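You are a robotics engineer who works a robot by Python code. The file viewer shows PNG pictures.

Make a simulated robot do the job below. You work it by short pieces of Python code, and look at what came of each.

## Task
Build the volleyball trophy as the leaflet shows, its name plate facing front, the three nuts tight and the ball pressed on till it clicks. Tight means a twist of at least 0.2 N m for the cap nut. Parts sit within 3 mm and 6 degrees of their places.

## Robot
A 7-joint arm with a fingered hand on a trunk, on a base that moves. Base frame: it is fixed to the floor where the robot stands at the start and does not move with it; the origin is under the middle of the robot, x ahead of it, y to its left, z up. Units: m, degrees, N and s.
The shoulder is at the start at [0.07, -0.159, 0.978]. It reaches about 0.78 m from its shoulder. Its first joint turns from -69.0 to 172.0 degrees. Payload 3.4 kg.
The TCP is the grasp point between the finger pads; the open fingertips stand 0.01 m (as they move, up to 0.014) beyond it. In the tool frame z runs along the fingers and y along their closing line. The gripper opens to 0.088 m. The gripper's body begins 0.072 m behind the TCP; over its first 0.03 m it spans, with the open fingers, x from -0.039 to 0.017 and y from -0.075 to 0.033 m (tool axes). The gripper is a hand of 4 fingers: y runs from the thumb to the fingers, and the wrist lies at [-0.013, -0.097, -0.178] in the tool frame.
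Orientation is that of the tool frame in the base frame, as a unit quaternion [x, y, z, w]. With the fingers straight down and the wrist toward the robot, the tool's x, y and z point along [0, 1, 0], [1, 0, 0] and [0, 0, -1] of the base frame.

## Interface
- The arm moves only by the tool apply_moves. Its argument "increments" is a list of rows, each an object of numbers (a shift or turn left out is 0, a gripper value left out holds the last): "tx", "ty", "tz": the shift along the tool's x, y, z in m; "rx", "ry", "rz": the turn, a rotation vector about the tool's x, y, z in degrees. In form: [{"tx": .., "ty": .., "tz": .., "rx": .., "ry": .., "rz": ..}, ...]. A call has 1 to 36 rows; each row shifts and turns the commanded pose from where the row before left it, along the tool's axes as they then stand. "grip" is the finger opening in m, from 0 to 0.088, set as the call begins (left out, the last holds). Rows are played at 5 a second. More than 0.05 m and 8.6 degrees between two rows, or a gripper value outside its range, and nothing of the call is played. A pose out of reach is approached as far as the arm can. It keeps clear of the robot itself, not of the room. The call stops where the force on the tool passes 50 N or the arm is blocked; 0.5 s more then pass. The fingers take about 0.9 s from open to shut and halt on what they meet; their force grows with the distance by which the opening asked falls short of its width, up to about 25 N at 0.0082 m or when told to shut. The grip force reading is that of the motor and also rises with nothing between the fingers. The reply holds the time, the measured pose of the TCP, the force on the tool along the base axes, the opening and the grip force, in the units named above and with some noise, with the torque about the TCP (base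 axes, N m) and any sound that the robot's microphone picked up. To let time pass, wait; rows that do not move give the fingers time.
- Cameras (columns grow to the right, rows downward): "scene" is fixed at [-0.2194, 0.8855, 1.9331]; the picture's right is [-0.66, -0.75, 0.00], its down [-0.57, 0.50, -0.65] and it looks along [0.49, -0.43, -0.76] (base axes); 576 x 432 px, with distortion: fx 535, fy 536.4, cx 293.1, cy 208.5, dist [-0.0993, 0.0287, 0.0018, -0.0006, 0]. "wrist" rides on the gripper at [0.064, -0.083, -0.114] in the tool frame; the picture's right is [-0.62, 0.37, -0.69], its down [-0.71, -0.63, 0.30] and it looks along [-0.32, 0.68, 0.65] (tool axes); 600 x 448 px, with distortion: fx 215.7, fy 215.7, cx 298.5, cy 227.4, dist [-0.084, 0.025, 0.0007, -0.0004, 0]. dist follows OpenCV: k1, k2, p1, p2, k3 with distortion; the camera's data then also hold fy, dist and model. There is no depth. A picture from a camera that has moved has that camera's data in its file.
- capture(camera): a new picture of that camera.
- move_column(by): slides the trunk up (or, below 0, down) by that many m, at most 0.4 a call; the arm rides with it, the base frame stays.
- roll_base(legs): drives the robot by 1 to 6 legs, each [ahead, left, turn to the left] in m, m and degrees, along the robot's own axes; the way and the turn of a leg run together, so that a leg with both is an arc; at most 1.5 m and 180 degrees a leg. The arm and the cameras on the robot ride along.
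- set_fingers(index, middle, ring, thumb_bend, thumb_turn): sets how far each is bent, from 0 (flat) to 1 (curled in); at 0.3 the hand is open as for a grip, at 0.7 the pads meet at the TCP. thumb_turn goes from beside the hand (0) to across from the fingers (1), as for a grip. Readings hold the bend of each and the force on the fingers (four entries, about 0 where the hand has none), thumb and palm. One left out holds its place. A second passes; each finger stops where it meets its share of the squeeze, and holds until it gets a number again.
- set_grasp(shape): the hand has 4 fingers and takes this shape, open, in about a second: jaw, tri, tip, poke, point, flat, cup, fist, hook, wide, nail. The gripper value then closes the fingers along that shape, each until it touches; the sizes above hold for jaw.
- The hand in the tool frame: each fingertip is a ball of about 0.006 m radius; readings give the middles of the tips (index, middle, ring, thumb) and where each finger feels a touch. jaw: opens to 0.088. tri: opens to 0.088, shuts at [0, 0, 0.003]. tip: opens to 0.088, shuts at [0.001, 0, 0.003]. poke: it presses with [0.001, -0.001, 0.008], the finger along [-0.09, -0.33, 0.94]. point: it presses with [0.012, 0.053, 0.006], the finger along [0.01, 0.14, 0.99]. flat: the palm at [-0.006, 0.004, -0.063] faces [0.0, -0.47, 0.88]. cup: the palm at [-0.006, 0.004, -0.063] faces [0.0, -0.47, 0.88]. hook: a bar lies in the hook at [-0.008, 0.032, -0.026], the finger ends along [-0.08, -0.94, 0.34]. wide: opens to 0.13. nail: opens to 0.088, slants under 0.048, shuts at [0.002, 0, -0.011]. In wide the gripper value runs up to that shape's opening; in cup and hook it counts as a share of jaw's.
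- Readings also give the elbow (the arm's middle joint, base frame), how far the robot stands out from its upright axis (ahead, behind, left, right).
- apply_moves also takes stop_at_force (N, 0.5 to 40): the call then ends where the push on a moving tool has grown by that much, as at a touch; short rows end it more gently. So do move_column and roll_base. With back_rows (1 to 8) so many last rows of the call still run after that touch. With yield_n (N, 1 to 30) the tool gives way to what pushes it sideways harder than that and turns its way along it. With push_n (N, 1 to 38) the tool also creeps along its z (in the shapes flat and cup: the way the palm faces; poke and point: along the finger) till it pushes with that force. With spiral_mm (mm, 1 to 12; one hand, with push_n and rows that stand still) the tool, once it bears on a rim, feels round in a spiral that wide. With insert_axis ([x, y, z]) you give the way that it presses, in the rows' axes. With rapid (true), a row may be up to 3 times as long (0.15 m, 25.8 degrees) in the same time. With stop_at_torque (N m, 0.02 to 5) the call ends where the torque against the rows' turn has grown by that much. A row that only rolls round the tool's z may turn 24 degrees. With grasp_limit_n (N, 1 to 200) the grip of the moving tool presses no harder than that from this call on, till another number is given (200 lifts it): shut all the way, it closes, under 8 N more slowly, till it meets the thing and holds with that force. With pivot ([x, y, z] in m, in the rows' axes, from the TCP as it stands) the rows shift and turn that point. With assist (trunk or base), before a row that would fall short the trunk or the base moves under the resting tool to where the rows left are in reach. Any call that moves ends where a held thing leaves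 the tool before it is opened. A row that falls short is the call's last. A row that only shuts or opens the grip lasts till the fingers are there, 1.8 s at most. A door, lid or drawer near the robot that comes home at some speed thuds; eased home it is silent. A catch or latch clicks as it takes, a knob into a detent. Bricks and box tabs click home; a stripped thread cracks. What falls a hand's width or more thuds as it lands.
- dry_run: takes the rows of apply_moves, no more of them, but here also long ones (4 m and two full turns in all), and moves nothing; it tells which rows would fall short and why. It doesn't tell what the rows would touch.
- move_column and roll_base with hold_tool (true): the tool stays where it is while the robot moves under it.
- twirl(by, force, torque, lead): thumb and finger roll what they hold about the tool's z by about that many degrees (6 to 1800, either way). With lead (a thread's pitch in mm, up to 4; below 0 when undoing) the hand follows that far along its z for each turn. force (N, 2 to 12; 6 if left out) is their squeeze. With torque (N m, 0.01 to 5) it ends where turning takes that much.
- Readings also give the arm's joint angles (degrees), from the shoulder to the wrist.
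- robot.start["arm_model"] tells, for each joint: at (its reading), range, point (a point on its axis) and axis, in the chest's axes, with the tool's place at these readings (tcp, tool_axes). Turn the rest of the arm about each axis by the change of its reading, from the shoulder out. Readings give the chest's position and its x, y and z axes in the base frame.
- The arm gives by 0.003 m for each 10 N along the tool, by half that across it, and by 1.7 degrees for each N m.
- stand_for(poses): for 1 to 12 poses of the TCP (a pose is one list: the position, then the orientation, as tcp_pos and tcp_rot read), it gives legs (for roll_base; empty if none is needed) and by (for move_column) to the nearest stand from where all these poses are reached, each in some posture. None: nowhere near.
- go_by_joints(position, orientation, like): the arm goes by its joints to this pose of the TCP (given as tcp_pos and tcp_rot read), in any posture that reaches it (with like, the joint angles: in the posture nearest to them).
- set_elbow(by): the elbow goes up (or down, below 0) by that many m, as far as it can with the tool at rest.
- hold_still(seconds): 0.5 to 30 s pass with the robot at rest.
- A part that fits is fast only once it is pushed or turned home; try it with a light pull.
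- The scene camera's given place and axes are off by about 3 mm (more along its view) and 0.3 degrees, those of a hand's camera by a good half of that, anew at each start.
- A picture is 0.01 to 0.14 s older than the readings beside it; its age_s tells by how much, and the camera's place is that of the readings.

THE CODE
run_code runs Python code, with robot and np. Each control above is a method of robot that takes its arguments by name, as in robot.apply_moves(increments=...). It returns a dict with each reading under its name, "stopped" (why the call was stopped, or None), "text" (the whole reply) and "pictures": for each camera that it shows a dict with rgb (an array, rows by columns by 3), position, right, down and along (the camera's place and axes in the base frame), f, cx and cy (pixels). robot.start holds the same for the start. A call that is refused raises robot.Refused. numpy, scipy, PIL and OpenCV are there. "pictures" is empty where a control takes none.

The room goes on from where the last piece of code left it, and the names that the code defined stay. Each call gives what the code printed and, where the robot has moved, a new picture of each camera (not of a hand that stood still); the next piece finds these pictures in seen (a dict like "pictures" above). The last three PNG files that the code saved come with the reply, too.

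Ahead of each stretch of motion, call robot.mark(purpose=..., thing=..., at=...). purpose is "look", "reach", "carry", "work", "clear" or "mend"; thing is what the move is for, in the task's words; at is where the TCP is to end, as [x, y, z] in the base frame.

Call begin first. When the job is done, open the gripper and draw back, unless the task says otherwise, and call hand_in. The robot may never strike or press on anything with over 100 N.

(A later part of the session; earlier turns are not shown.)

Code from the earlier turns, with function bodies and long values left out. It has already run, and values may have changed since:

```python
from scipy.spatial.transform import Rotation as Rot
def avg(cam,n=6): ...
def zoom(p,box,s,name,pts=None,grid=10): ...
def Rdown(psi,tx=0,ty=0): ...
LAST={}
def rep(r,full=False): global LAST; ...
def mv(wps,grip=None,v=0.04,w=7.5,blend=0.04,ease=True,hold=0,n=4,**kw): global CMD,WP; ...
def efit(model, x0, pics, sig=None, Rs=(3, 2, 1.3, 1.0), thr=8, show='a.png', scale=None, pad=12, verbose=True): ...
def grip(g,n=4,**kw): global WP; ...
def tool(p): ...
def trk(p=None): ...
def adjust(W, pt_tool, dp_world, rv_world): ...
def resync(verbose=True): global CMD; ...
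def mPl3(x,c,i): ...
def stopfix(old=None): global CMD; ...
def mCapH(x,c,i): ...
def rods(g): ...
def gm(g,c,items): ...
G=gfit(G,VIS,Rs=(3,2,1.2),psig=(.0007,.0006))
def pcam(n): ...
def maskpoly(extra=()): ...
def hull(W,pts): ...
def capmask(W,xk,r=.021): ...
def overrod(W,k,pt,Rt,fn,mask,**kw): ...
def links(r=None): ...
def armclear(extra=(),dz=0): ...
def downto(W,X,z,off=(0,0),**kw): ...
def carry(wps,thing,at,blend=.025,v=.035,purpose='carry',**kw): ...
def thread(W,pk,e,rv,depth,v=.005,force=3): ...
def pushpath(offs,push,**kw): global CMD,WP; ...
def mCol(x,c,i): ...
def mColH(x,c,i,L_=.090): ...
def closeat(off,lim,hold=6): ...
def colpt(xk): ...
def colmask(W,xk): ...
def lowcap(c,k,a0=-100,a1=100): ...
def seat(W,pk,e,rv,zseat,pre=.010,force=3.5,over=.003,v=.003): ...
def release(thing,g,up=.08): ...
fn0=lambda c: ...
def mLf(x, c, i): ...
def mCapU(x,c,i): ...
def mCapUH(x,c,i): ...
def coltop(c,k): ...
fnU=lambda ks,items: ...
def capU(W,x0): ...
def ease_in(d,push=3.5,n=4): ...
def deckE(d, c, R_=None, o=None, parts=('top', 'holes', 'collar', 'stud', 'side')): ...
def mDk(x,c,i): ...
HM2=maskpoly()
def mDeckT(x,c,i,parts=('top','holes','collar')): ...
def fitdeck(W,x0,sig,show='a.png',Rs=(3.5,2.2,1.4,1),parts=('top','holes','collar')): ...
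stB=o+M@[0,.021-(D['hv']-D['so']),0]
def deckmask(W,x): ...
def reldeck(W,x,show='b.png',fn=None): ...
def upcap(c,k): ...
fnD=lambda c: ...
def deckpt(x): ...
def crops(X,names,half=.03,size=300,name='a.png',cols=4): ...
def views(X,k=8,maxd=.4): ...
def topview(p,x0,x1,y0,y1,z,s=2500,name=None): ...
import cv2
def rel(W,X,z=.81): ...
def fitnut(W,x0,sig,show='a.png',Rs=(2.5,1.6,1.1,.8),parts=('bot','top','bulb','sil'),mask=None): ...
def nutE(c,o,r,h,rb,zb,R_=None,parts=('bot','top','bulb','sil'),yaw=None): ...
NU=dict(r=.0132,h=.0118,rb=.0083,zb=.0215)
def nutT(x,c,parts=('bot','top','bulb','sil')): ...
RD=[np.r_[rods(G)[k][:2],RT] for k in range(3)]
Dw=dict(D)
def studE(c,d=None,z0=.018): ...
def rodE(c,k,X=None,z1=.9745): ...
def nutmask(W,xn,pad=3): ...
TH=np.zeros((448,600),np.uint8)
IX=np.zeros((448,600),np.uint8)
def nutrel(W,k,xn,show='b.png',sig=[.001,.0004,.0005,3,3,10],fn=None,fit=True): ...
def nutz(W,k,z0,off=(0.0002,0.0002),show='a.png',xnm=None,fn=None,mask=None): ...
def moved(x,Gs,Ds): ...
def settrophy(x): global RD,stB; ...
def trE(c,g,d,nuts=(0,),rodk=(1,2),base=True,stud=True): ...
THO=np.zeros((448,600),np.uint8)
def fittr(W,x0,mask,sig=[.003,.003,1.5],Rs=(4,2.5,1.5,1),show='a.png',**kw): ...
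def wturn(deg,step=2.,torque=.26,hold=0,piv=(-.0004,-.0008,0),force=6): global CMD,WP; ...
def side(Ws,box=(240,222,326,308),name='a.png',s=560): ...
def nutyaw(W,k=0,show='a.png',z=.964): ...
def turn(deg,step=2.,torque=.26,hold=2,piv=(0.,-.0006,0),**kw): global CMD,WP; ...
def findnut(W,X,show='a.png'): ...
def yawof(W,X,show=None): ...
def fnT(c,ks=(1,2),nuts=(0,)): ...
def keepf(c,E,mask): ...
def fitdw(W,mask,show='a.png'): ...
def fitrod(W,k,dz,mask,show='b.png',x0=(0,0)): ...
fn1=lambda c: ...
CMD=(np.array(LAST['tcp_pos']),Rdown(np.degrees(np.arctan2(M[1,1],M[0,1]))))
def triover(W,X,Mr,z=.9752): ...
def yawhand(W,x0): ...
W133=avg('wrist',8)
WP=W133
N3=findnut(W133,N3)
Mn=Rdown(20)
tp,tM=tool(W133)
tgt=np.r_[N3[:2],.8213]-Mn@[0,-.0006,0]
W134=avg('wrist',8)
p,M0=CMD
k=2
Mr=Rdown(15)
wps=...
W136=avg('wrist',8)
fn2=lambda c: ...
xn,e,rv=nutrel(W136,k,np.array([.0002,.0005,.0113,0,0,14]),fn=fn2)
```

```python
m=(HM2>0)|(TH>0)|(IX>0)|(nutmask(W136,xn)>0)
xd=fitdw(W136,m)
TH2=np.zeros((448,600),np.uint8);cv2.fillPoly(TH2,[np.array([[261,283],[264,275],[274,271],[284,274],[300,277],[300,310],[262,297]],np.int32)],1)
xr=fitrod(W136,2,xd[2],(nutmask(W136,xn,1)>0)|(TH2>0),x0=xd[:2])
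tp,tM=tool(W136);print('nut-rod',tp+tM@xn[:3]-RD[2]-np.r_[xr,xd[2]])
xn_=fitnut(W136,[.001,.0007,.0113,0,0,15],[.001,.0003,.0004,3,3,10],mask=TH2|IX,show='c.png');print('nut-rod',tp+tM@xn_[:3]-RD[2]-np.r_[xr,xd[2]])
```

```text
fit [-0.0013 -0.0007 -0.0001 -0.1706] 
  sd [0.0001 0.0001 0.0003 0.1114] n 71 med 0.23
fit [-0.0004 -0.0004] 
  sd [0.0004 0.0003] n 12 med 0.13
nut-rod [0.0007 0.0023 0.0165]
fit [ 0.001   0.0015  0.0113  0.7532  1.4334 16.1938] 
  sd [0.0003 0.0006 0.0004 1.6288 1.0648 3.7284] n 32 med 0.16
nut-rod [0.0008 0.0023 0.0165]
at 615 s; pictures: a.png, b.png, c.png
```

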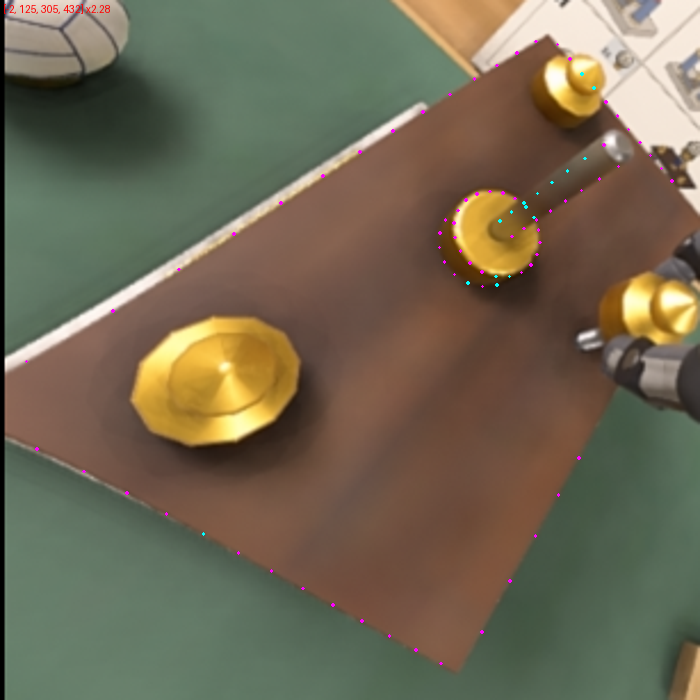

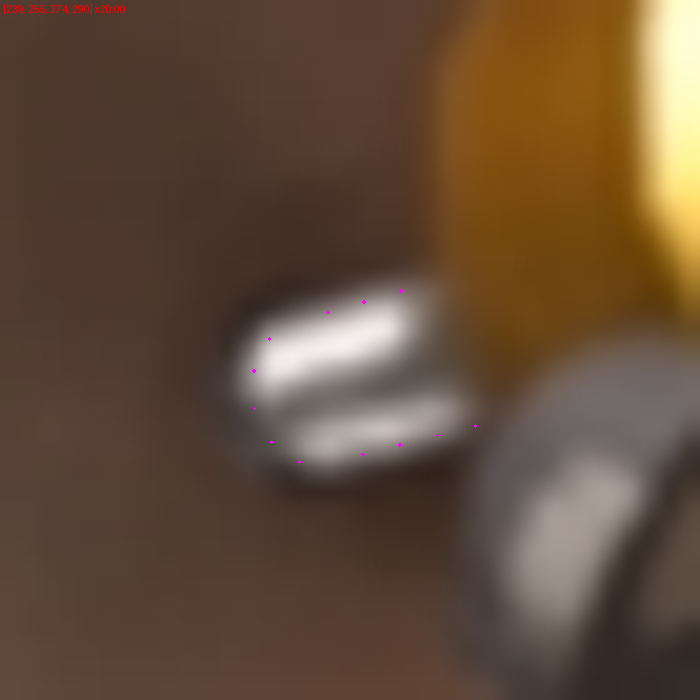

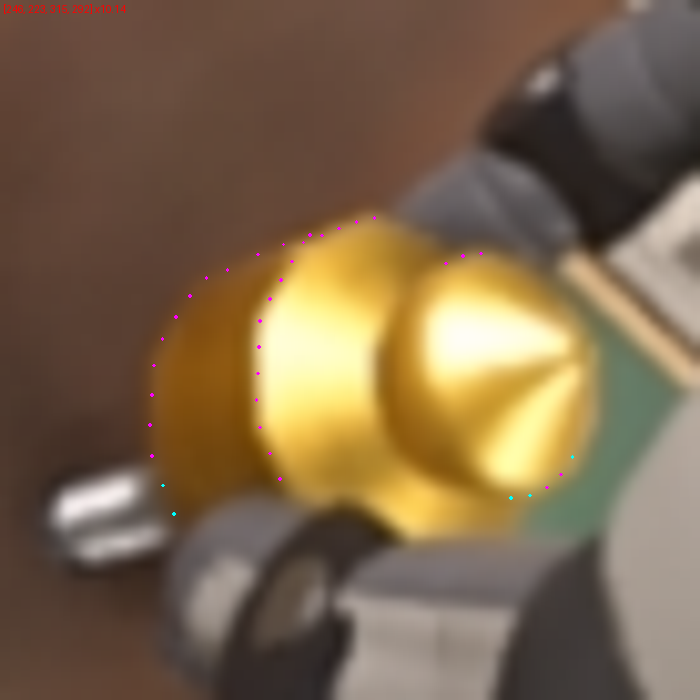

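```python
e=np.array([.0007,.0021,.0164])
p1,M1=adjust(W136,xn[:3],np.array([-e[0],-e[1],.004-e[2]]),np.array([-.5,-.7,0]))
mv([(p1,M1),(p1+[0,0,-.0145],M1)],v=.0025,blend=.001,ease=False,stop_at_force=2.5);stopfix(M1)
W137=avg('wrist',8);print(LAST['finger forces']);fn2=lambda c:trE(c,G,Dw,nuts=(0,1),rodk=(),base=False,stud=False);xn,e,rv=nutrel(W137,2,xn,fn=fn2)
```

```text
t 618.0 p [0.5141 0.4374 0.9779] psi 15.1 z [ 0.009 -0.014 -1.   ] F [-0.2, -0.6, 1.2] T [0.01, -0.08, 0.0] w 0.0195 ff 12.1 q [ 134.   46.   45.  123. -110.  -61.   90.] STOP: stopped in row 11: the force on the tool changed by as much as was asked; the commanded pose now lies on the row's line, as far along as the tool got
   >> touch: [[0.0014, 0.013, 0.0033], -, -, [0.0023, -0.0114, 0.0008]]
   >> joints allow a turn about the tool's z of: [170.0, -220.0]
   >> stopped in row 11: the force on the tool changed by as much as was asked; the commanded pose now lies on the row's line, as far along as the tool got
  resync [-0.0029  0.0002 -0.0002] [-0.1296  0.2025 -0.1079] res 0.0011
[10.6, 0.1, 0.0, 0.0, 10.7, 0.0]
fit [ 0.0014  0.0015  0.0114  0.1578  1.0521 17.9436] 
  sd [0.0003 0.0004 0.0006 1.4156 1.2023 3.35  ] n 29 med 0.11
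  reloc [-0.0001  0.0006  0.0007  0.0002 -0.      0.0023] sd [0.0001 0.0001 0.0002] n 113 / 180 med 0.27
  nut bottom rel tip [ 0.0006 -0.0001 -0.0088] tilt [ 0.2816 -0.0775  0.    ] tcp z 0.9787
at 618 s; pictures: scene, wrist, a.png, b.png
```

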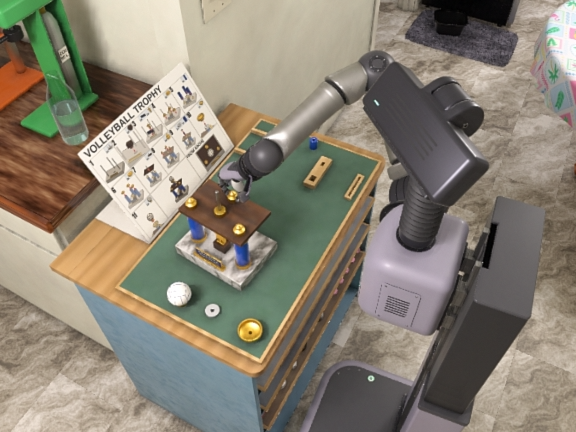

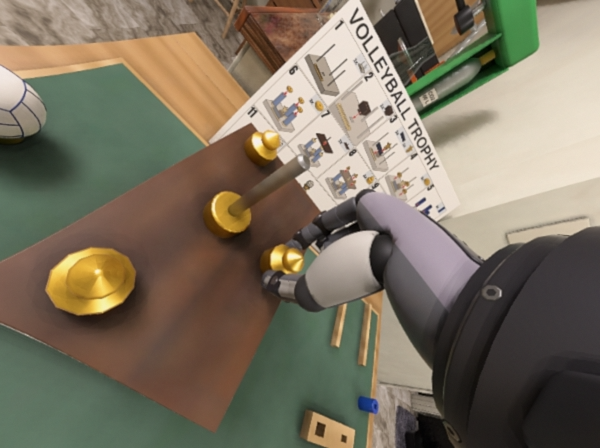

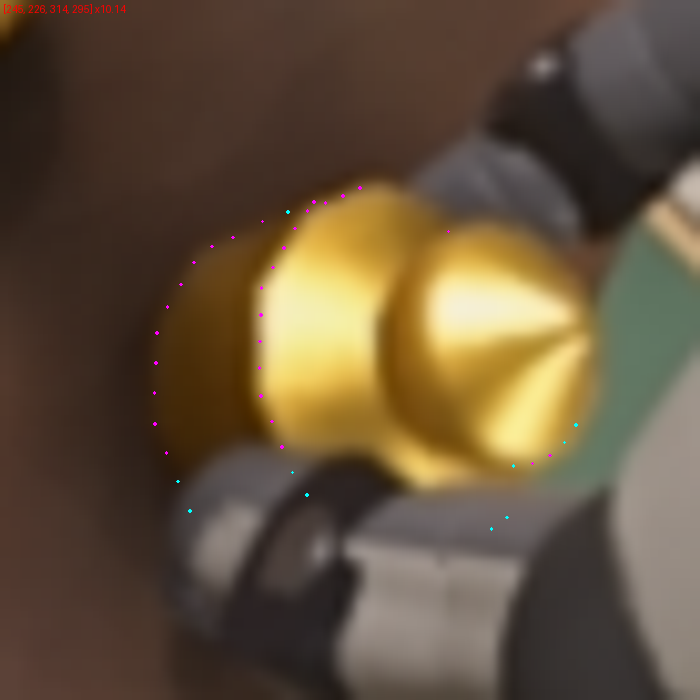

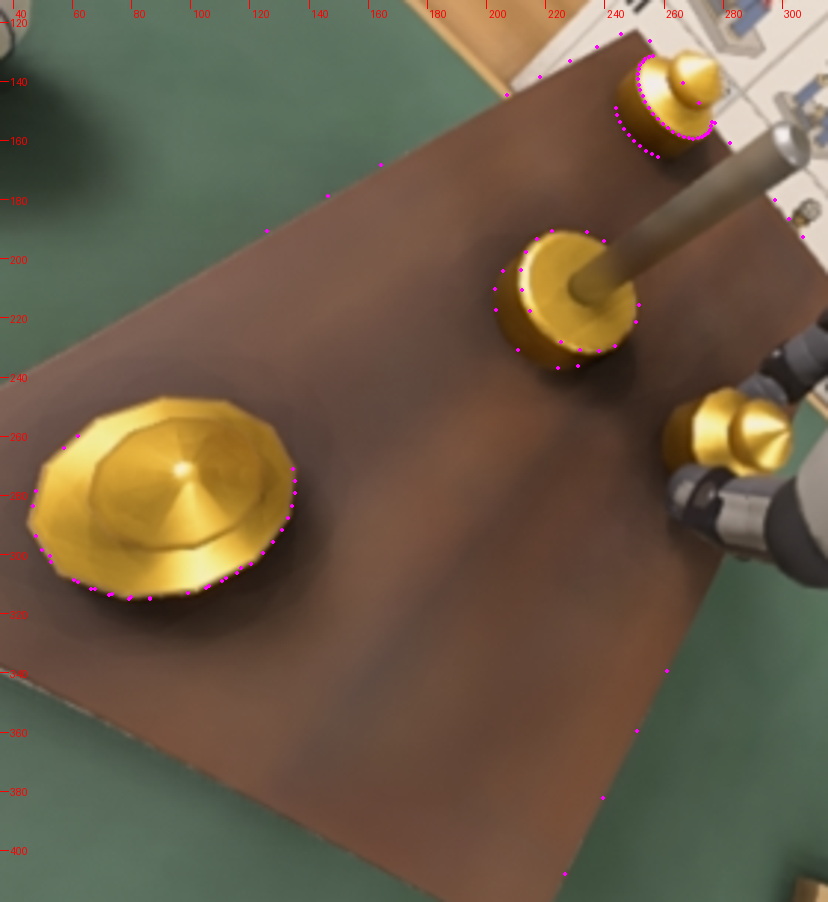

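```python
robot.mark(purpose='work',thing='cap nut 3',at=[float(RD[2][0]),float(RD[2][1]),.975])
p,M0=CMD;mv([(p+M0@[.001,.001,0],M0)],ease=False)
r=rep(robot.twirl(by=1200,force=7,lead=.7),full=True)
W138=avg('wrist',8);WP=W138
for W in (W137,W138): o_=nutz(W,2,.966,off=(.0003,0),fn=fn2)
xn=fitnut(W138,[.0005,0,.0105,0,0,10],[.002,.002,.0006,.3,.3,12],show='b.png')
```

```text
t 618.5 p [0.5141 0.4378 0.978 ] psi 15.1 z [ 0.009 -0.014 -1.   ] F [0.5, -1.3, 1.1] T [0.02, -0.05, -0.06] w 0.0195 ff 12.0 q [ 134.   46.   45.  122. -110.  -61.   90.] STOP: None
   >> touch: [[0.0012, 0.0125, 0.0028], -, -, [0.0008, -0.0122, 0.0008]]
   >> joints allow a turn about the tool's z of: [170.0, -220.0]
time: 677.8
tcp_pos: [0.5121, 0.4378, 0.9754]
tcp_rot: [0.608, 0.794, -0.002, 0.007]
contact_force: [0.4, 1.1, 0.1]
ft_torque: [0.0, 0.01, 0.01]
gripper_width: 0.028
finger_force: 0.2
shape: tip
bend: [0.58, 0.96, 0.98, 0.6, 1.0]
finger forces: [0.1, 0.1, 0.0, 0.0, 0.1, 0.0]
fingertips: [[0.0028, 0.019, 0.0034], [-0.0074, -0.0022, -0.0434], [-0.0206, -0.0043, -0.05], [-0.0024, -0.0197, 0.0025]]
joint angles: [134.2, 45.4, 44.6, 122.5, -110.6, -61.1, 90.1]
elbow: [0.3768, 0.136, 1.2616]
trunk travel left (down, up): [-0.752, 0.088]
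robot x, y, heading: [0.0168, 0.3418, 26.0]
stands out: [0.533, 0.239, 0.253, 0.419]
chest position: [0.0157, 0.3389, 1.1289]
chest axes: [[0.8988, 0.4383, -0.0004], [-0.4383, 0.8988, 0.0012], [0.0009, -0.0009, 1.0]]
fingers rolled: 1197.0
strokes: 30
  reloc [-0.0001  0.0006  0.0007  0.0002 -0.      0.0023] sd [0.0001 0.0001 0.0002] n 113 / 180 med 0.27
  nut bottom over deck [(np.float64(3.7), np.float64(3.3)), (np.float64(3.69), np.float64(2.9))] tcp z 0.9787
  reloc [-0.0008  0.0001  0.0015  0.0002 -0.0003  0.0013] sd [0.0001 0.0001 0.0001] n 103 / 180 med 0.24
  nut bottom over deck [(np.float64(-0.05), np.float64(28.3)), (np.float64(-0.05), np.float64(28.0))] tcp z 0.9765
fit [ 0.001  -0.0003  0.0107  0.0051  0.0406 13.2968] 
  sd [0.0003 0.0005 0.0007 0.2932 0.3212 2.9354] n 49 med 0.14
at 678 s; pictures: scene, wrist, a.png, b.png
```

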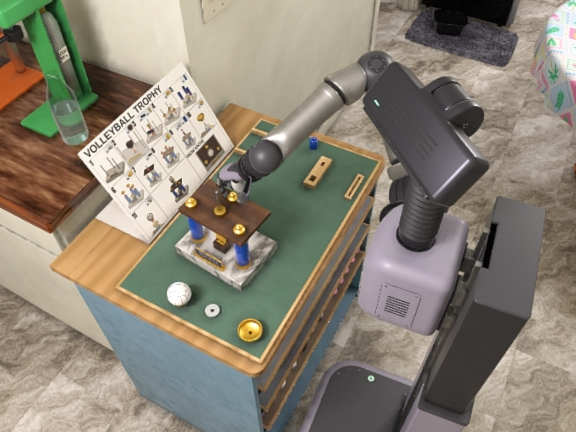

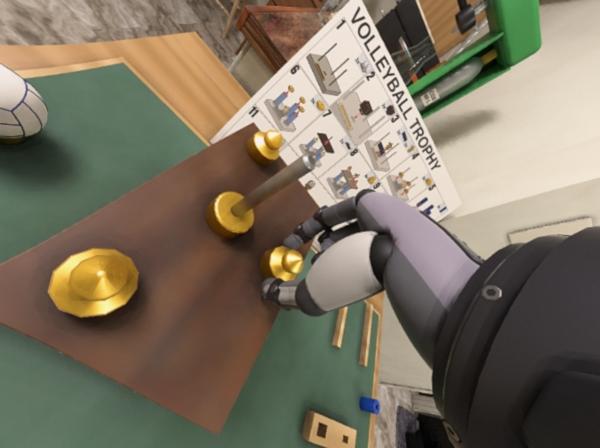

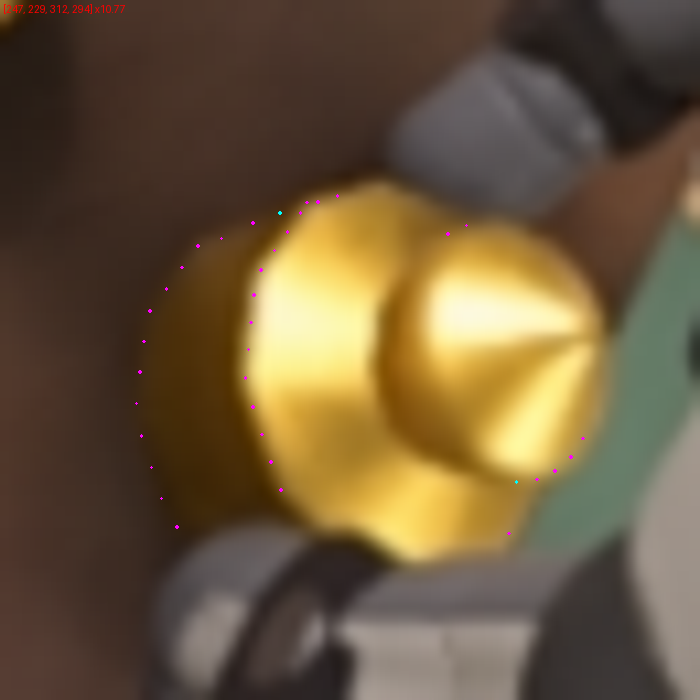

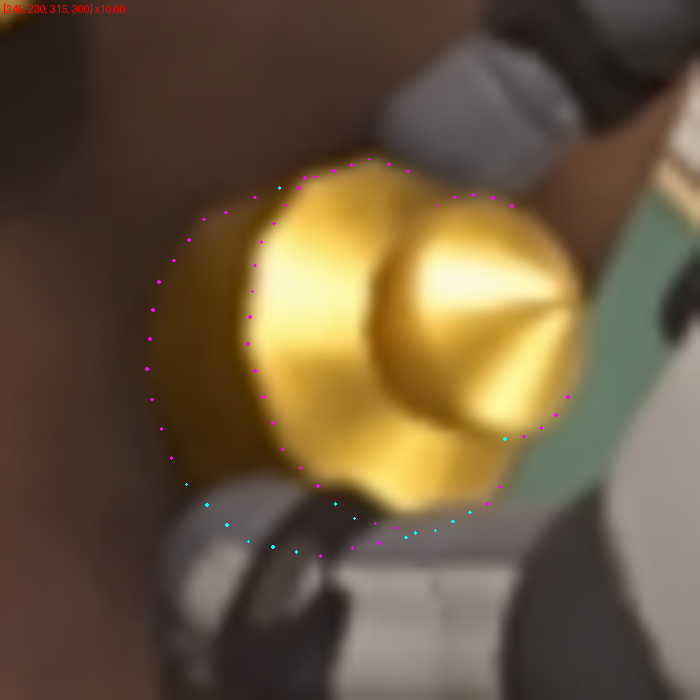

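```python
r=rep(robot.twirl(by=320,force=7,lead=.3),full=True)
W139=avg('wrist',8);WP=W139
o_=nutz(W139,2,.9645,off=(.0003,0),fn=fn2)
```

```text
time: 724.0
tcp_pos: [0.514, 0.4405, 0.9762]
tcp_rot: [0.812, 0.584, 0.006, 0.002]
contact_force: [0.3, -0.9, -0.2]
mean force: [-0.04, 0.03, -0.23]
ft_torque: [-0.01, 0.02, -0.02]
gripper_width: 0.032
finger_force: 0.0
shape: tip
bend: [0.55, 0.93, 0.95, 0.55, 1.0]
finger forces: [0.1, 0.1, 0.0, 0.0, 0.0, 0.1]
fingertips: [[0.0003, 0.0216, 0.0032], [-0.0075, -0.0034, -0.0395], [-0.0214, -0.0062, -0.0475], [-0.0011, -0.0208, 0.0015]]
joint angles: [147.5, 12.1, 25.4, 115.2, -83.7, -53.5, 121.1]
elbow: [0.317, 0.2597, 1.3481]
trunk travel left (down, up): [-0.752, 0.088]
robot x, y, heading: [0.0168, 0.3418, 26.0]
stands out: [0.529, 0.239, 0.253, 0.27]
chest position: [0.0152, 0.34, 1.1283]
chest axes: [[0.8988, 0.4383, -0.0005], [-0.4383, 0.8988, 0.0008], [0.0008, -0.0005, 1.0]]
fingers rolled: 286.0
strokes: 8
stopped: it turns too hard, or the strokes slip, at about 0.34 N m
  reloc [-0.0001  0.0003  0.0004 -0.0003  0.0005  0.0027] sd [0.0001 0.0001 0.0001] n 108 / 180 med 0.22
  nut bottom over deck [(np.float64(-0.19), np.float64(16.6)), (np.float64(-0.18), np.float64(17.0))] tcp z 0.9761
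at 724 s; pictures: scene, wrist, a.png
```

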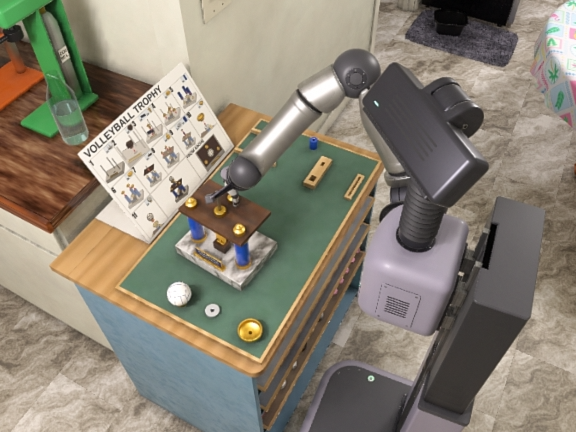

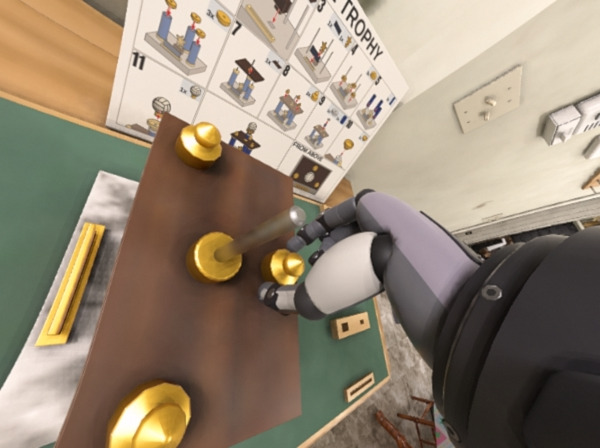

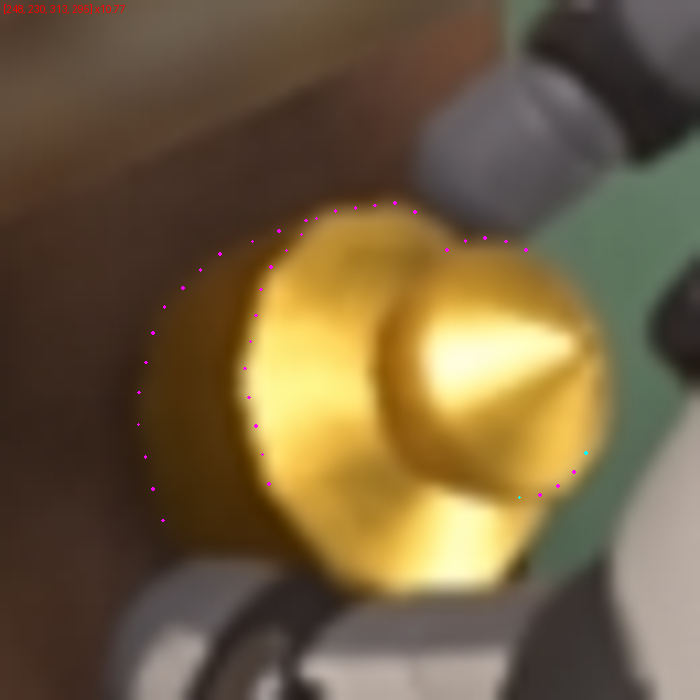

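```python
M=Rot.from_quat(LAST['tcp_rot']).as_matrix();CMD=(np.array(LAST['tcp_pos']),Rdown(np.degrees(np.arctan2(M[1,1],M[0,1]))));resync();p,M0=CMD;print(p)
Mr=Rdown(25)
W140=carry([([RD[2][0]+.0005,RD[2][1],.987],Rdown(-8)),([RD[2][0]+.0005,RD[2][1],1.008],Mr)],'cap nut 3',[RD[2][0],RD[2][1],.975],blend=.004,v=.015,purpose='reach')
r=rep(robot.set_grasp(shape='tri'));W141=avg('wrist',8);WP=W141
x=fittr(W141,[0,0,0],(HM2>0)|(THO>0),nuts=(0,1,2),rodk=(),base=False,stud=False,Rs=(4,2.5,1.5,1))
xq=efit(lambda x,c,i:nutE(c,[x[0],x[1],x[2]],NU['r'],NU['h'],NU['rb'],NU['zb']),[RD[2][0]+x[0],RD[2][1]+x[1],.964],[W141],[.001,.001,.0002],Rs=(2.5,1.3,.8),show='b.png');print(yawof(W141,xq))
```

```text
resync [ 0.0001 -0.0004 -0.0006] [-0.1051 -0.6955 -0.0388] res 0.0014
[0.5141 0.4401 0.9756]
t 726.1 p [0.5125 0.4385 1.0085] psi 24.9 z [-0.003 -0.001 -1.   ] F [0.7, 1.1, 0.5] T [-0.03, -0.01, 0.02] w 0.032 ff 0.1 q [156.  30.  22. 122. -93. -34.  78.] STOP: None
   >> joints allow a turn about the tool's z of: [180.0, -210.0]
  tracking err [-0.0002 -0.0002 -0.0006] [-0.1626  0.2205 -0.0566]
   [[0.0003, 0.0216, 0.0032], [-0.0075, -0.0034, -0.0395], [-0.0214, -0.0062, -0.0475], [0.0, -0.0223, 0.0022]] [0.1, 0.1, 0.1, 0.0, 0.0, 0.1]
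t 727.0 p [0.5128 0.4384 1.0088] psi 24.9 z [-0.003 -0.001 -1.   ] F [0.0, 0.3, 0.4] T [0.01, -0.01, -0.03] w 0.0804 ff 0.1 q [156.  30.  22. 122. -93. -34.  78.] STOP: None
fit [ 0.0002  0.0003 -0.274 ] 
  sd [0.0001 0.0001 0.0948] n 156 med 0.32
fit [0.5126 0.4392 0.964 ] 
  sd [0.0002 0.0001 0.0002] n 55 med 0.14
[(0.273, 29.0), (0.17, 13.8), (0.171, 16.6)]
13.8
at 727 s; pictures: scene, wrist, a.png, b.png
```

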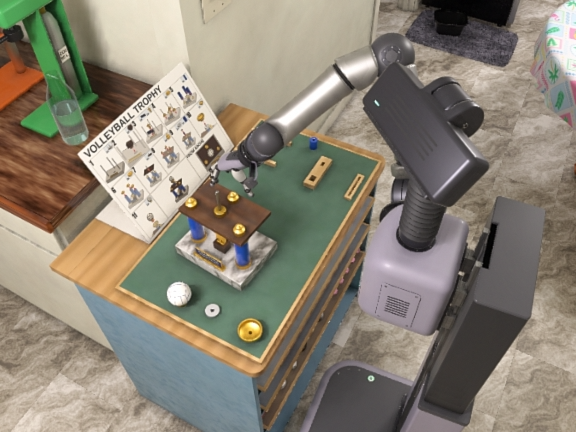

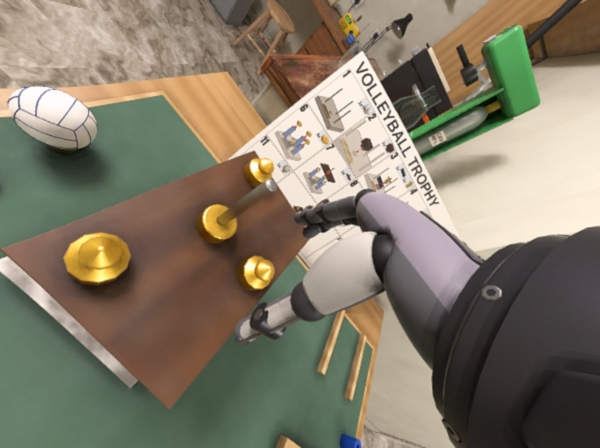

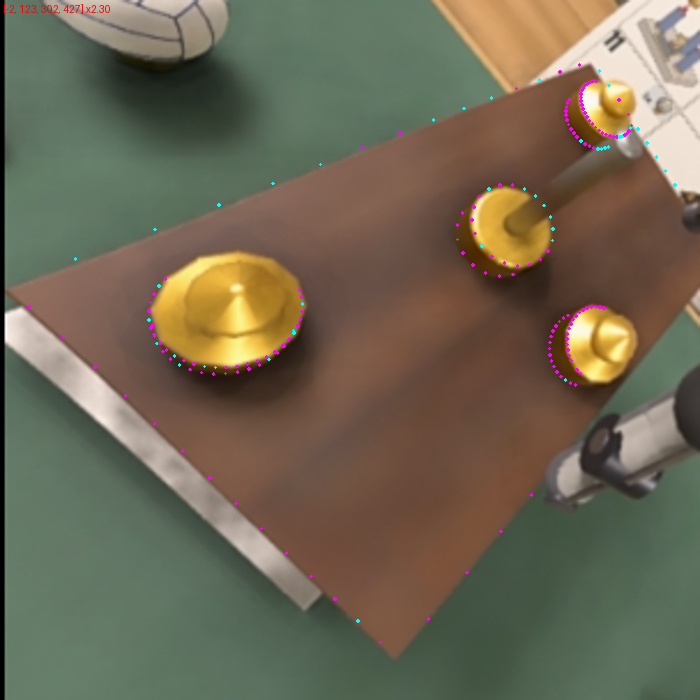

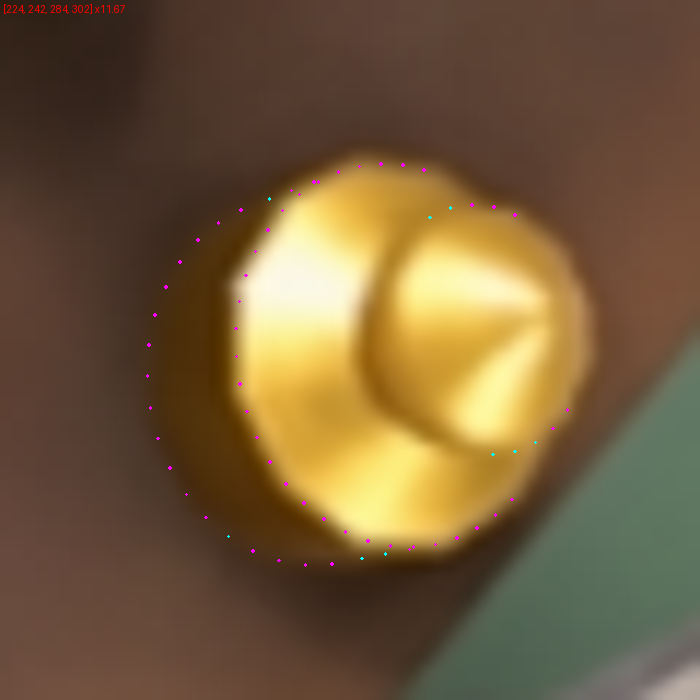

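```python
W142,xn=triover(W141,xq,Rdown(41));yawhand(W142,xn[:3])
```

```text
t 729.0 p [0.5131 0.4403 0.9757] psi 41.1 z [-0.004 -0.    -1.   ] F [-0.7, 0.6, -0.3] T [-0.02, -0.02, 0.03] w 0.0396 ff 0.0 q [151.  35.  20. 121. -96. -24.  62.] STOP: None
   >> joints allow a turn about the tool's z of: [200.0, 0.0]
  tracking err [-0.0005 -0.0014  0.0003] [-0.1305  0.2267  0.001 ]
[[0.0073, 0.0259, 0.003], [-0.0083, 0.025, 0.003], [-0.0216, -0.0061, -0.0453], [-0.0001, -0.0259, 0.0023]] [0.0, 0.0, 0.1, 0.1, 0.0, 0.1]
fit [ 0.0001 -0.0016  0.0101 -1.5024  0.0224  3.5136] 
  sd [0.0004 0.0006 0.0008 1.1865 0.2978 2.5539] n 58 med 0.1
[(0.08, 4.3), (0.08, 4.3), (0.083, 4.9), (0.083, 4.9)] psi 41.0 world yaw 15.3
at 729 s; pictures: scene, wrist, a.png
```

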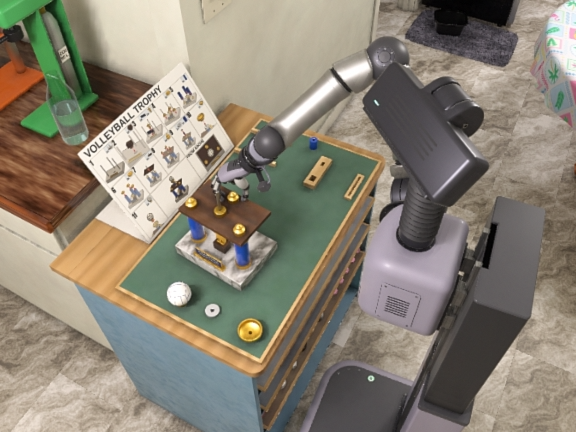

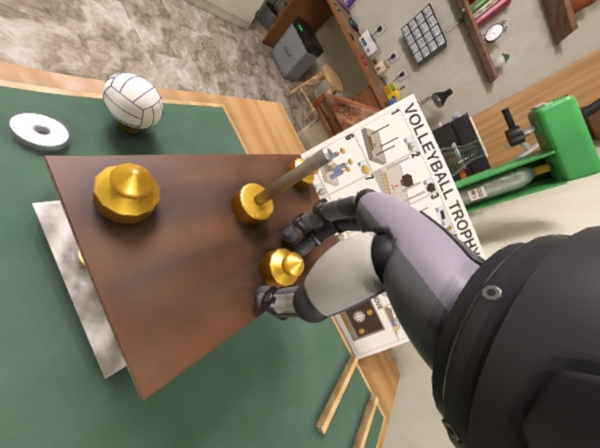

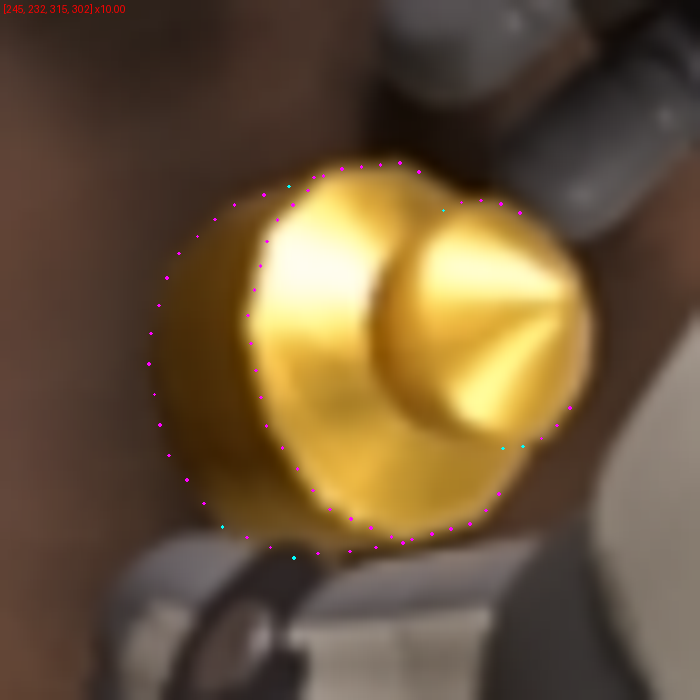

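```python
robot.mark(purpose='work',thing='cap nut 3',at=[float(RD[2][0]),float(RD[2][1]),.975])
p,M0=CMD
mv([(p+M0@[0.0002,-.0005,0],M0)],grip=.012,hold=6,ease=False,grasp_limit_n=200);print(LAST['finger forces'],LAST['fingertips']);W143=WP
if np.linalg.norm(LAST['mean force'])<3 and np.linalg.norm(LAST['contact_force'])<5:
    r=turn(18,step=1.5,torque=.26-max(0,LAST['ft_torque'][2]),hold=3);W144=WP;side([W143,W144]);yawhand(W144,[0,-.0008,.0105])
```

```text
t 731.6 p [0.5124 0.4394 0.9741] psi 41.1 z [-0.004 -0.    -1.   ] F [-0.1, -3.3, -0.9] T [0.02, -0.03, -0.03] w 0.0187 ff 19.8 q [151.  35.  20. 121. -97. -24.  63.] STOP: None
   >> mean force: [-0.36, -2.69, -0.03]
   >> touch: [[0.0062, 0.0123, 0.0023], [-0.0061, 0.0122, 0.0038], -, [-0.0001, -0.0127, 0.0009]]
   >> joints allow a turn about the tool's z of: [200.0, 0.0]
[7.8, 7.9, 0.0, 0.1, 17.2, 0.0] [[0.0064, 0.0145, 0.0028], [-0.0082, 0.0153, 0.0036], [-0.0218, -0.0035, -0.0547], [0.0, -0.0155, 0.0016]]
t 736.1 p [0.5115 0.4411 0.9741] psi 23.4 z [ 0.001  0.002 -1.   ] F [-1.8, 2.2, 0.3] T [-0.01, -0.04, 0.09] w 0.0181 ff 18.7 q [ 150.   31.   23.  123. -104.  -36.   90.] STOP: None
   >> mean force: [-1.9, 1.72, 0.18]
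   >> touch: [[0.005, 0.0113, 0.0023], [-0.0057, 0.0117, 0.0029], -, [0.0006, -0.0115, 0.0007]]
   >> joints allow a turn about the tool's z of: [180.0, -20.0]
   [6.8, 10.7, 0.1, 0.1, 16.8, 0.0] [[0.0063, 0.0128, 0.0023], [-0.0067, 0.016, 0.0033], [-0.0215, -0.0029, -0.0551], [0.0022, -0.0145, 0.0019]]
[(0.242, 22.5), (0.245, 22.1), (0.274, 26.1), (0.275, 25.7)] psi 23.3 world yaw 15.8
at 736 s; pictures: scene, wrist, a.png
```

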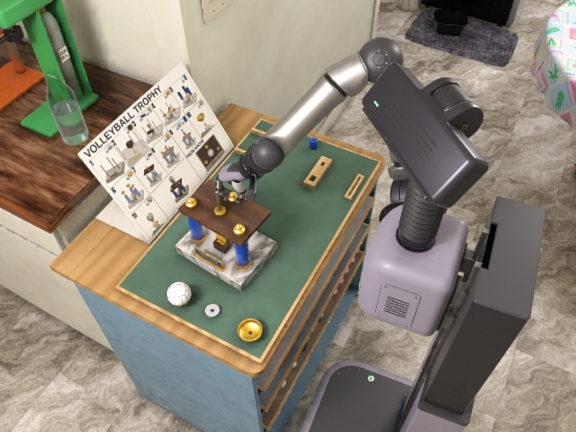

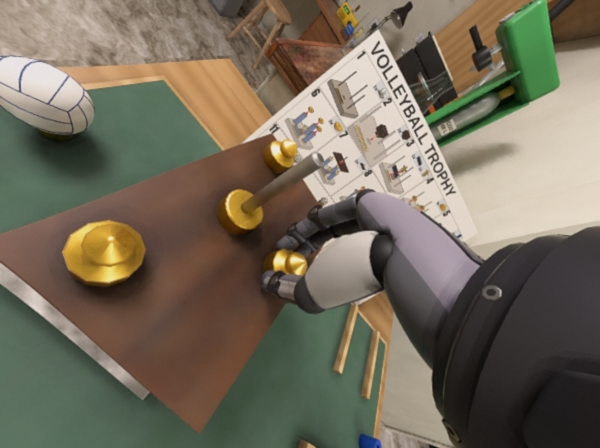

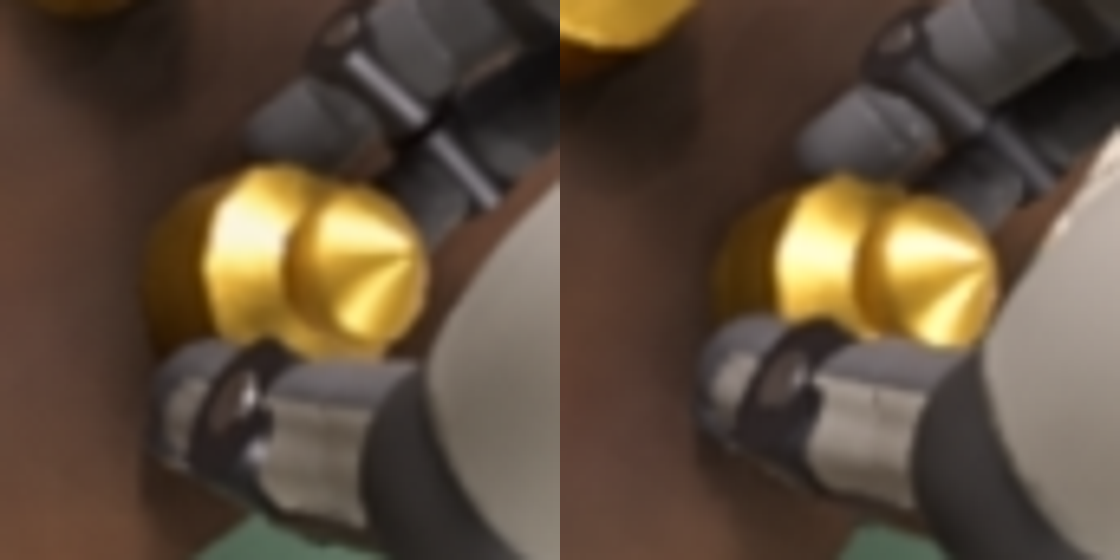

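```python
p,M0=CMD;M1=M0@Rot.from_euler('z',7,degrees=True).as_matrix()
mv([(p+M0@[-.001,0,0],M1)],grip=.009,w=1.8,ease=False,hold=2);print(LAST['finger forces'],LAST['fingertips']);W145=WP;yawhand(W145,[0,-.0008,.0105])
for i in range(3):
    if LAST['ft_torque'][2]>=.26 or np.linalg.norm(LAST['contact_force'])>6: break
    r=turn(4.5,step=1.5,torque=.2,hold=2);yawhand(WP,[0,-.0008,.0105])
W146=WP;side([W145,W146])
```

```text
t 737.4 p [0.5121 0.4415 0.9747] psi 16.6 z [-0.003 -0.    -1.   ] F [-3.5, 5.4, -1.1] T [0.06, -0.09, 0.14] w 0.0175 ff 25.0 q [ 149.   28.   24.  122. -103.  -40.   96.] STOP: None
   >> mean force: [-3.04, 5.03, 0.01]
   >> touch: [[0.0056, 0.0102, 0.0016], [-0.0061, 0.0127, 0.0031], -, [-0.0002, -0.0114, 0.0008]]
   >> joints allow a turn about the tool's z of: [170.0, -30.0]
[8.5, 14.5, 0.0, 0.0, 22.2, 0.1] [[0.0063, 0.0128, 0.0023], [-0.0067, 0.016, 0.0033], [-0.0215, -0.0029, -0.0551], [0.0007, -0.0144, 0.002]]
[(0.228, 13.2), (0.252, 24.0), (0.261, 17.2), (0.269, 15.8)] psi 16.7 world yaw 29.9
at 737 s; pictures: scene, wrist, a.png
```

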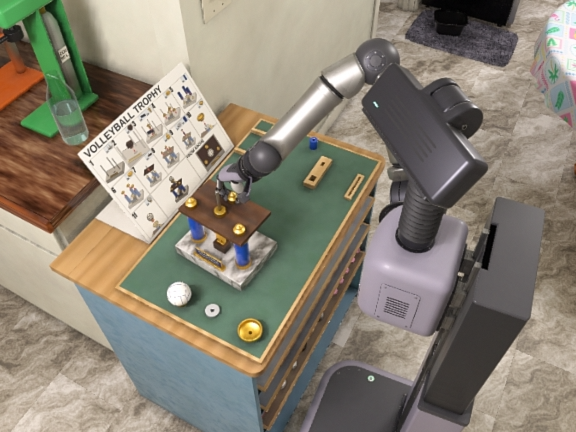

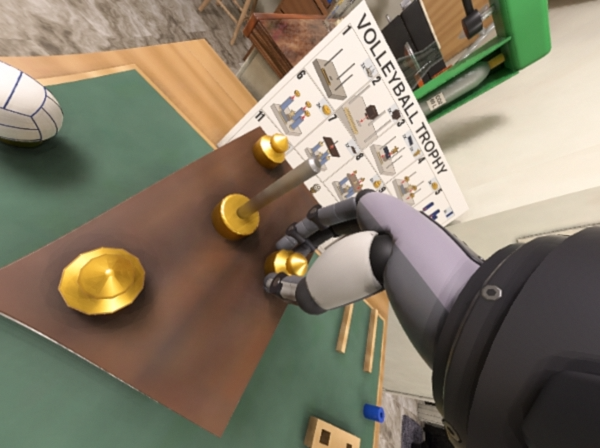

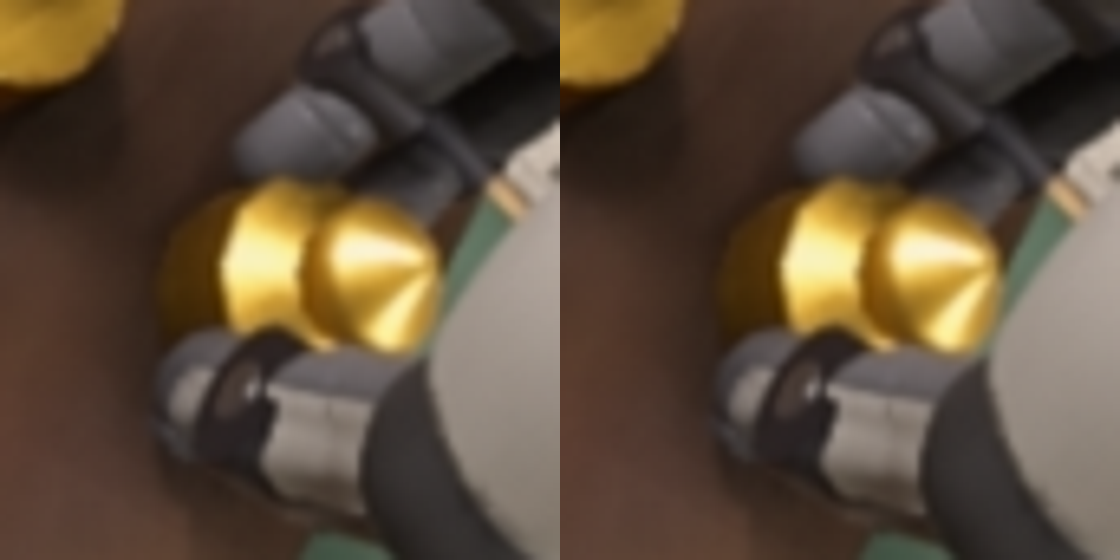

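```python
p,M0=CMD;print(p)
Mr=Rdown(6.5);tgt=np.r_[xq[0],xq[1]-.0002,p[2]]-Mr@[.001,-.0007,0]
mv([(p,M0),(tgt,Mr)],grip=.030,w=4,v=.002,ease=False,hold=1);W147=avg('wrist',8);trk(W147)
xn=fitnut(W147,[.001,-.0006,(tool(W147)[0][2]+LAST['tcp_pos'][2])/2-.964,0,0,10],[.002,.002,.0004,.3,.3,12],mask=TH);yawhand(W147,xn[:3]);print(LAST['fingertips'])
```

```text
[0.5129 0.4387 0.975 ]
t 739.2 p [0.5128 0.4383 0.9746] psi 6.6 z [ 0.003  0.    -1.   ] F [-0.5, -0.5, -0.1] T [0.0, 0.01, -0.02] w 0.0307 ff 0.1 q [ 149.   25.   25.  122. -100.  -45.  105.] STOP: None
   >> joints allow a turn about the tool's z of: [160.0, -40.0]
  tracking err [-0.0002 -0.0003 -0.0008] [-0.0911 -0.0272  0.0791]
fit [ 0.0015 -0.0004  0.0104 -0.0184 -0.0036  8.1124] 
  sd [0.0002 0.0003 0.0004 0.3006 0.2896 2.8945] n 40 med 0.08
[(0.055, 8.0), (0.056, 8.0), (0.059, 8.9), (0.272, 21.1)] psi 6.6 world yaw 14.6
[[0.0064, 0.0208, 0.0042], [-0.0077, 0.0208, 0.0028], [-0.0216, -0.0055, -0.0467], [0.0002, -0.0218, 0.0014]]
at 739 s; pictures: scene, wrist, a.png
```

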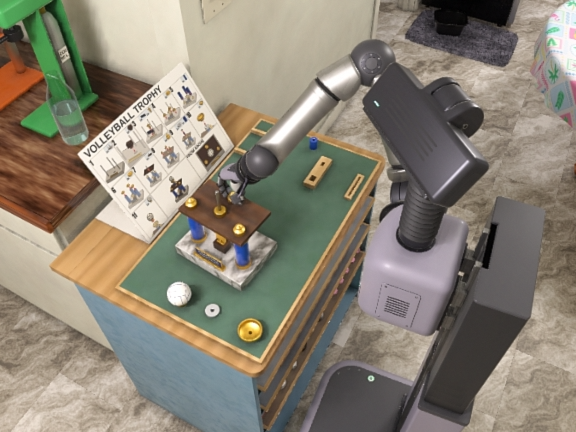

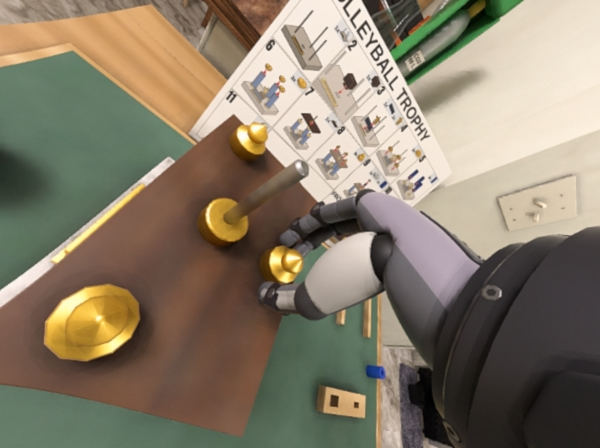

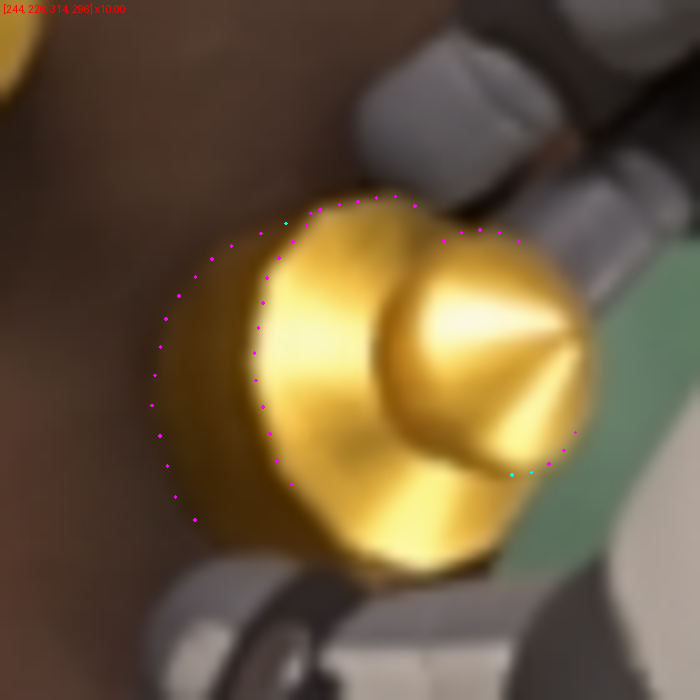

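```python
grip(.011);W148=WP
r=turn(6,step=1.5,torque=.25,hold=2,piv=(.001,-.0006,0));yawhand(WP,[.001,-.0006,.0105])
for i in range(3):
    if LAST['ft_torque'][2]>=.26 or np.linalg.norm(LAST['mean force'])>6: break
    r=turn(4,step=1.4,torque=.2,hold=2,piv=(.001,-.0006,0));yawhand(WP,[.001,-.0006,.0105])
W149=WP;side([W148,W149])
```

```text
t 740.3 p [0.5125 0.4378 0.9745] psi 6.6 z [ 0.006  0.    -1.   ] F [-1.2, -1.2, 0.5] T [0.03, -0.05, -0.04] w 0.0197 ff 17.2 q [ 149.   25.   25.  122. -100.  -45.  105.] STOP: None
   >> mean force: [-0.18, -0.16, 0.06]
   >> touch: [[0.0075, 0.0131, 0.0029], [-0.0039, 0.012, 0.0051], -, [-0.0005, -0.0117, 0.0017]]
   >> joints allow a turn about the tool's z of: [160.0, -40.0]
  tips [[0.0067, 0.016, 0.0033], [-0.0064, 0.0153, 0.003], [-0.0207, -0.0048, -0.0496], [0.0005, -0.0159, 0.0022]] [8.0, 7.2, 0.0, 0.0, 16.2, 0.0]
t 742.1 p [0.5133 0.4375 0.9748] psi 0.9 z [ 0.007 -0.001 -1.   ] F [-1.0, -1.4, 0.2] T [0.02, -0.05, 0.01] w 0.0175 ff 13.8 q [148.  23.  26. 121. -98. -48. 110.] STOP: None
   >> mean force: [-0.82, -1.59, -0.06]
   >> touch: [[0.0066, 0.0131, 0.0032], [-0.0052, 0.0108, 0.002], -, [-0.0015, -0.0116, 0.001]]
   >> joints allow a turn about the tool's z of: [160.0, -40.0]
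   [7.9, 4.4, 0.1, 0.1, 12.8, 0.0] [[0.008, 0.0161, 0.0027], [-0.0082, 0.0145, 0.0034], [-0.0213, -0.0027, -0.0557], [-0.001, -0.015, 0.0019]]
[(0.106, 14.3), (0.107, 14.2), (0.131, 15.5), (0.136, 16.1)] psi 0.8 world yaw 15.1
t 743.6 p [0.5134 0.4375 0.9746] psi -3.2 z [ 0.007  0.004 -1.   ] F [-2.4, -2.9, 0.7] T [-0.01, -0.05, 0.09] w 0.0175 ff 20.4 q [148.  21.  26. 120. -96. -50. 113.] STOP: None
   >> mean force: [-1.47, -1.67, -0.19]
   >> touch: [[0.0066, 0.0128, 0.0031], [-0.0061, 0.0106, 0.0037], -, [-0.0005, -0.0115, 0.0014]]
   >> joints allow a turn about the tool's z of: [150.0, -50.0]
   [10.0, 7.5, 0.1, 0.0, 19.2, 0.0] [[0.0073, 0.0152, 0.0029], [-0.0082, 0.0145, 0.0034], [-0.0206, -0.004, -0.0561], [-0.002, -0.0148, 0.0029]]
[(0.116, 18.0), (0.116, 18.1), (0.117, 19.7), (0.254, 8.1)] psi -3.3 world yaw 14.7
t 744.7 p [0.5133 0.4375 0.9746] psi -7.1 z [ 0.006 -0.    -1.   ] F [-2.0, -1.9, 0.4] T [-0.01, -0.07, 0.1] w 0.0168 ff 18.5 q [147.  20.  27. 119. -93. -52. 115.] STOP: None
   >> mean force: [-1.48, -1.12, -0.22]
   >> touch: [[0.0076, 0.0115, 0.0037], [-0.0065, 0.0112, 0.0032], -, [-0.001, -0.0113, 0.0011]]
   >> joints allow a turn about the tool's z of: [150.0, -50.0]
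   [10.0, 6.6, 0.0, 0.1, 18.5, 0.0] [[0.0078, 0.0149, 0.0034], [-0.0082, 0.0145, 0.0034], [-0.0206, -0.004, -0.0561], [-0.002, -0.0148, 0.0029]]
[(0.115, 21.6), (0.127, 20.4), (0.128, 20.3), (0.255, 4.0)] psi -7.1 world yaw 14.5
t 745.8 p [0.5132 0.4373 0.9746] psi -11.0 z [ 0.006 -0.001 -1.   ] F [-2.0, -2.2, -0.2] T [0.0, -0.05, 0.12] w 0.0168 ff 18.3 q [146.  19.  28. 118. -91. -54. 117.] STOP: None
   >> mean force: [-2.53, -1.64, -0.11]
   >> touch: [[0.0073, 0.012, 0.0034], [-0.0058, 0.0113, 0.0018], -, [-0.0006, -0.0115, -0.0001]]
   >> joints allow a turn about the tool's z of: [150.0, -60.0]
   [10.1, 6.3, 0.0, 0.1, 19.2, 0.0] [[0.0078, 0.0149, 0.0034], [-0.0082, 0.0145, 0.0034], [-0.0206, -0.004, -0.0561], [-0.002, -0.0148, 0.0029]]
[(0.103, 24.9), (0.103, 24.9), (0.103, 25.7), (0.235, 6.1)] psi -11.0 world yaw 13.9
at 746 s; pictures: scene, wrist, a.png
```

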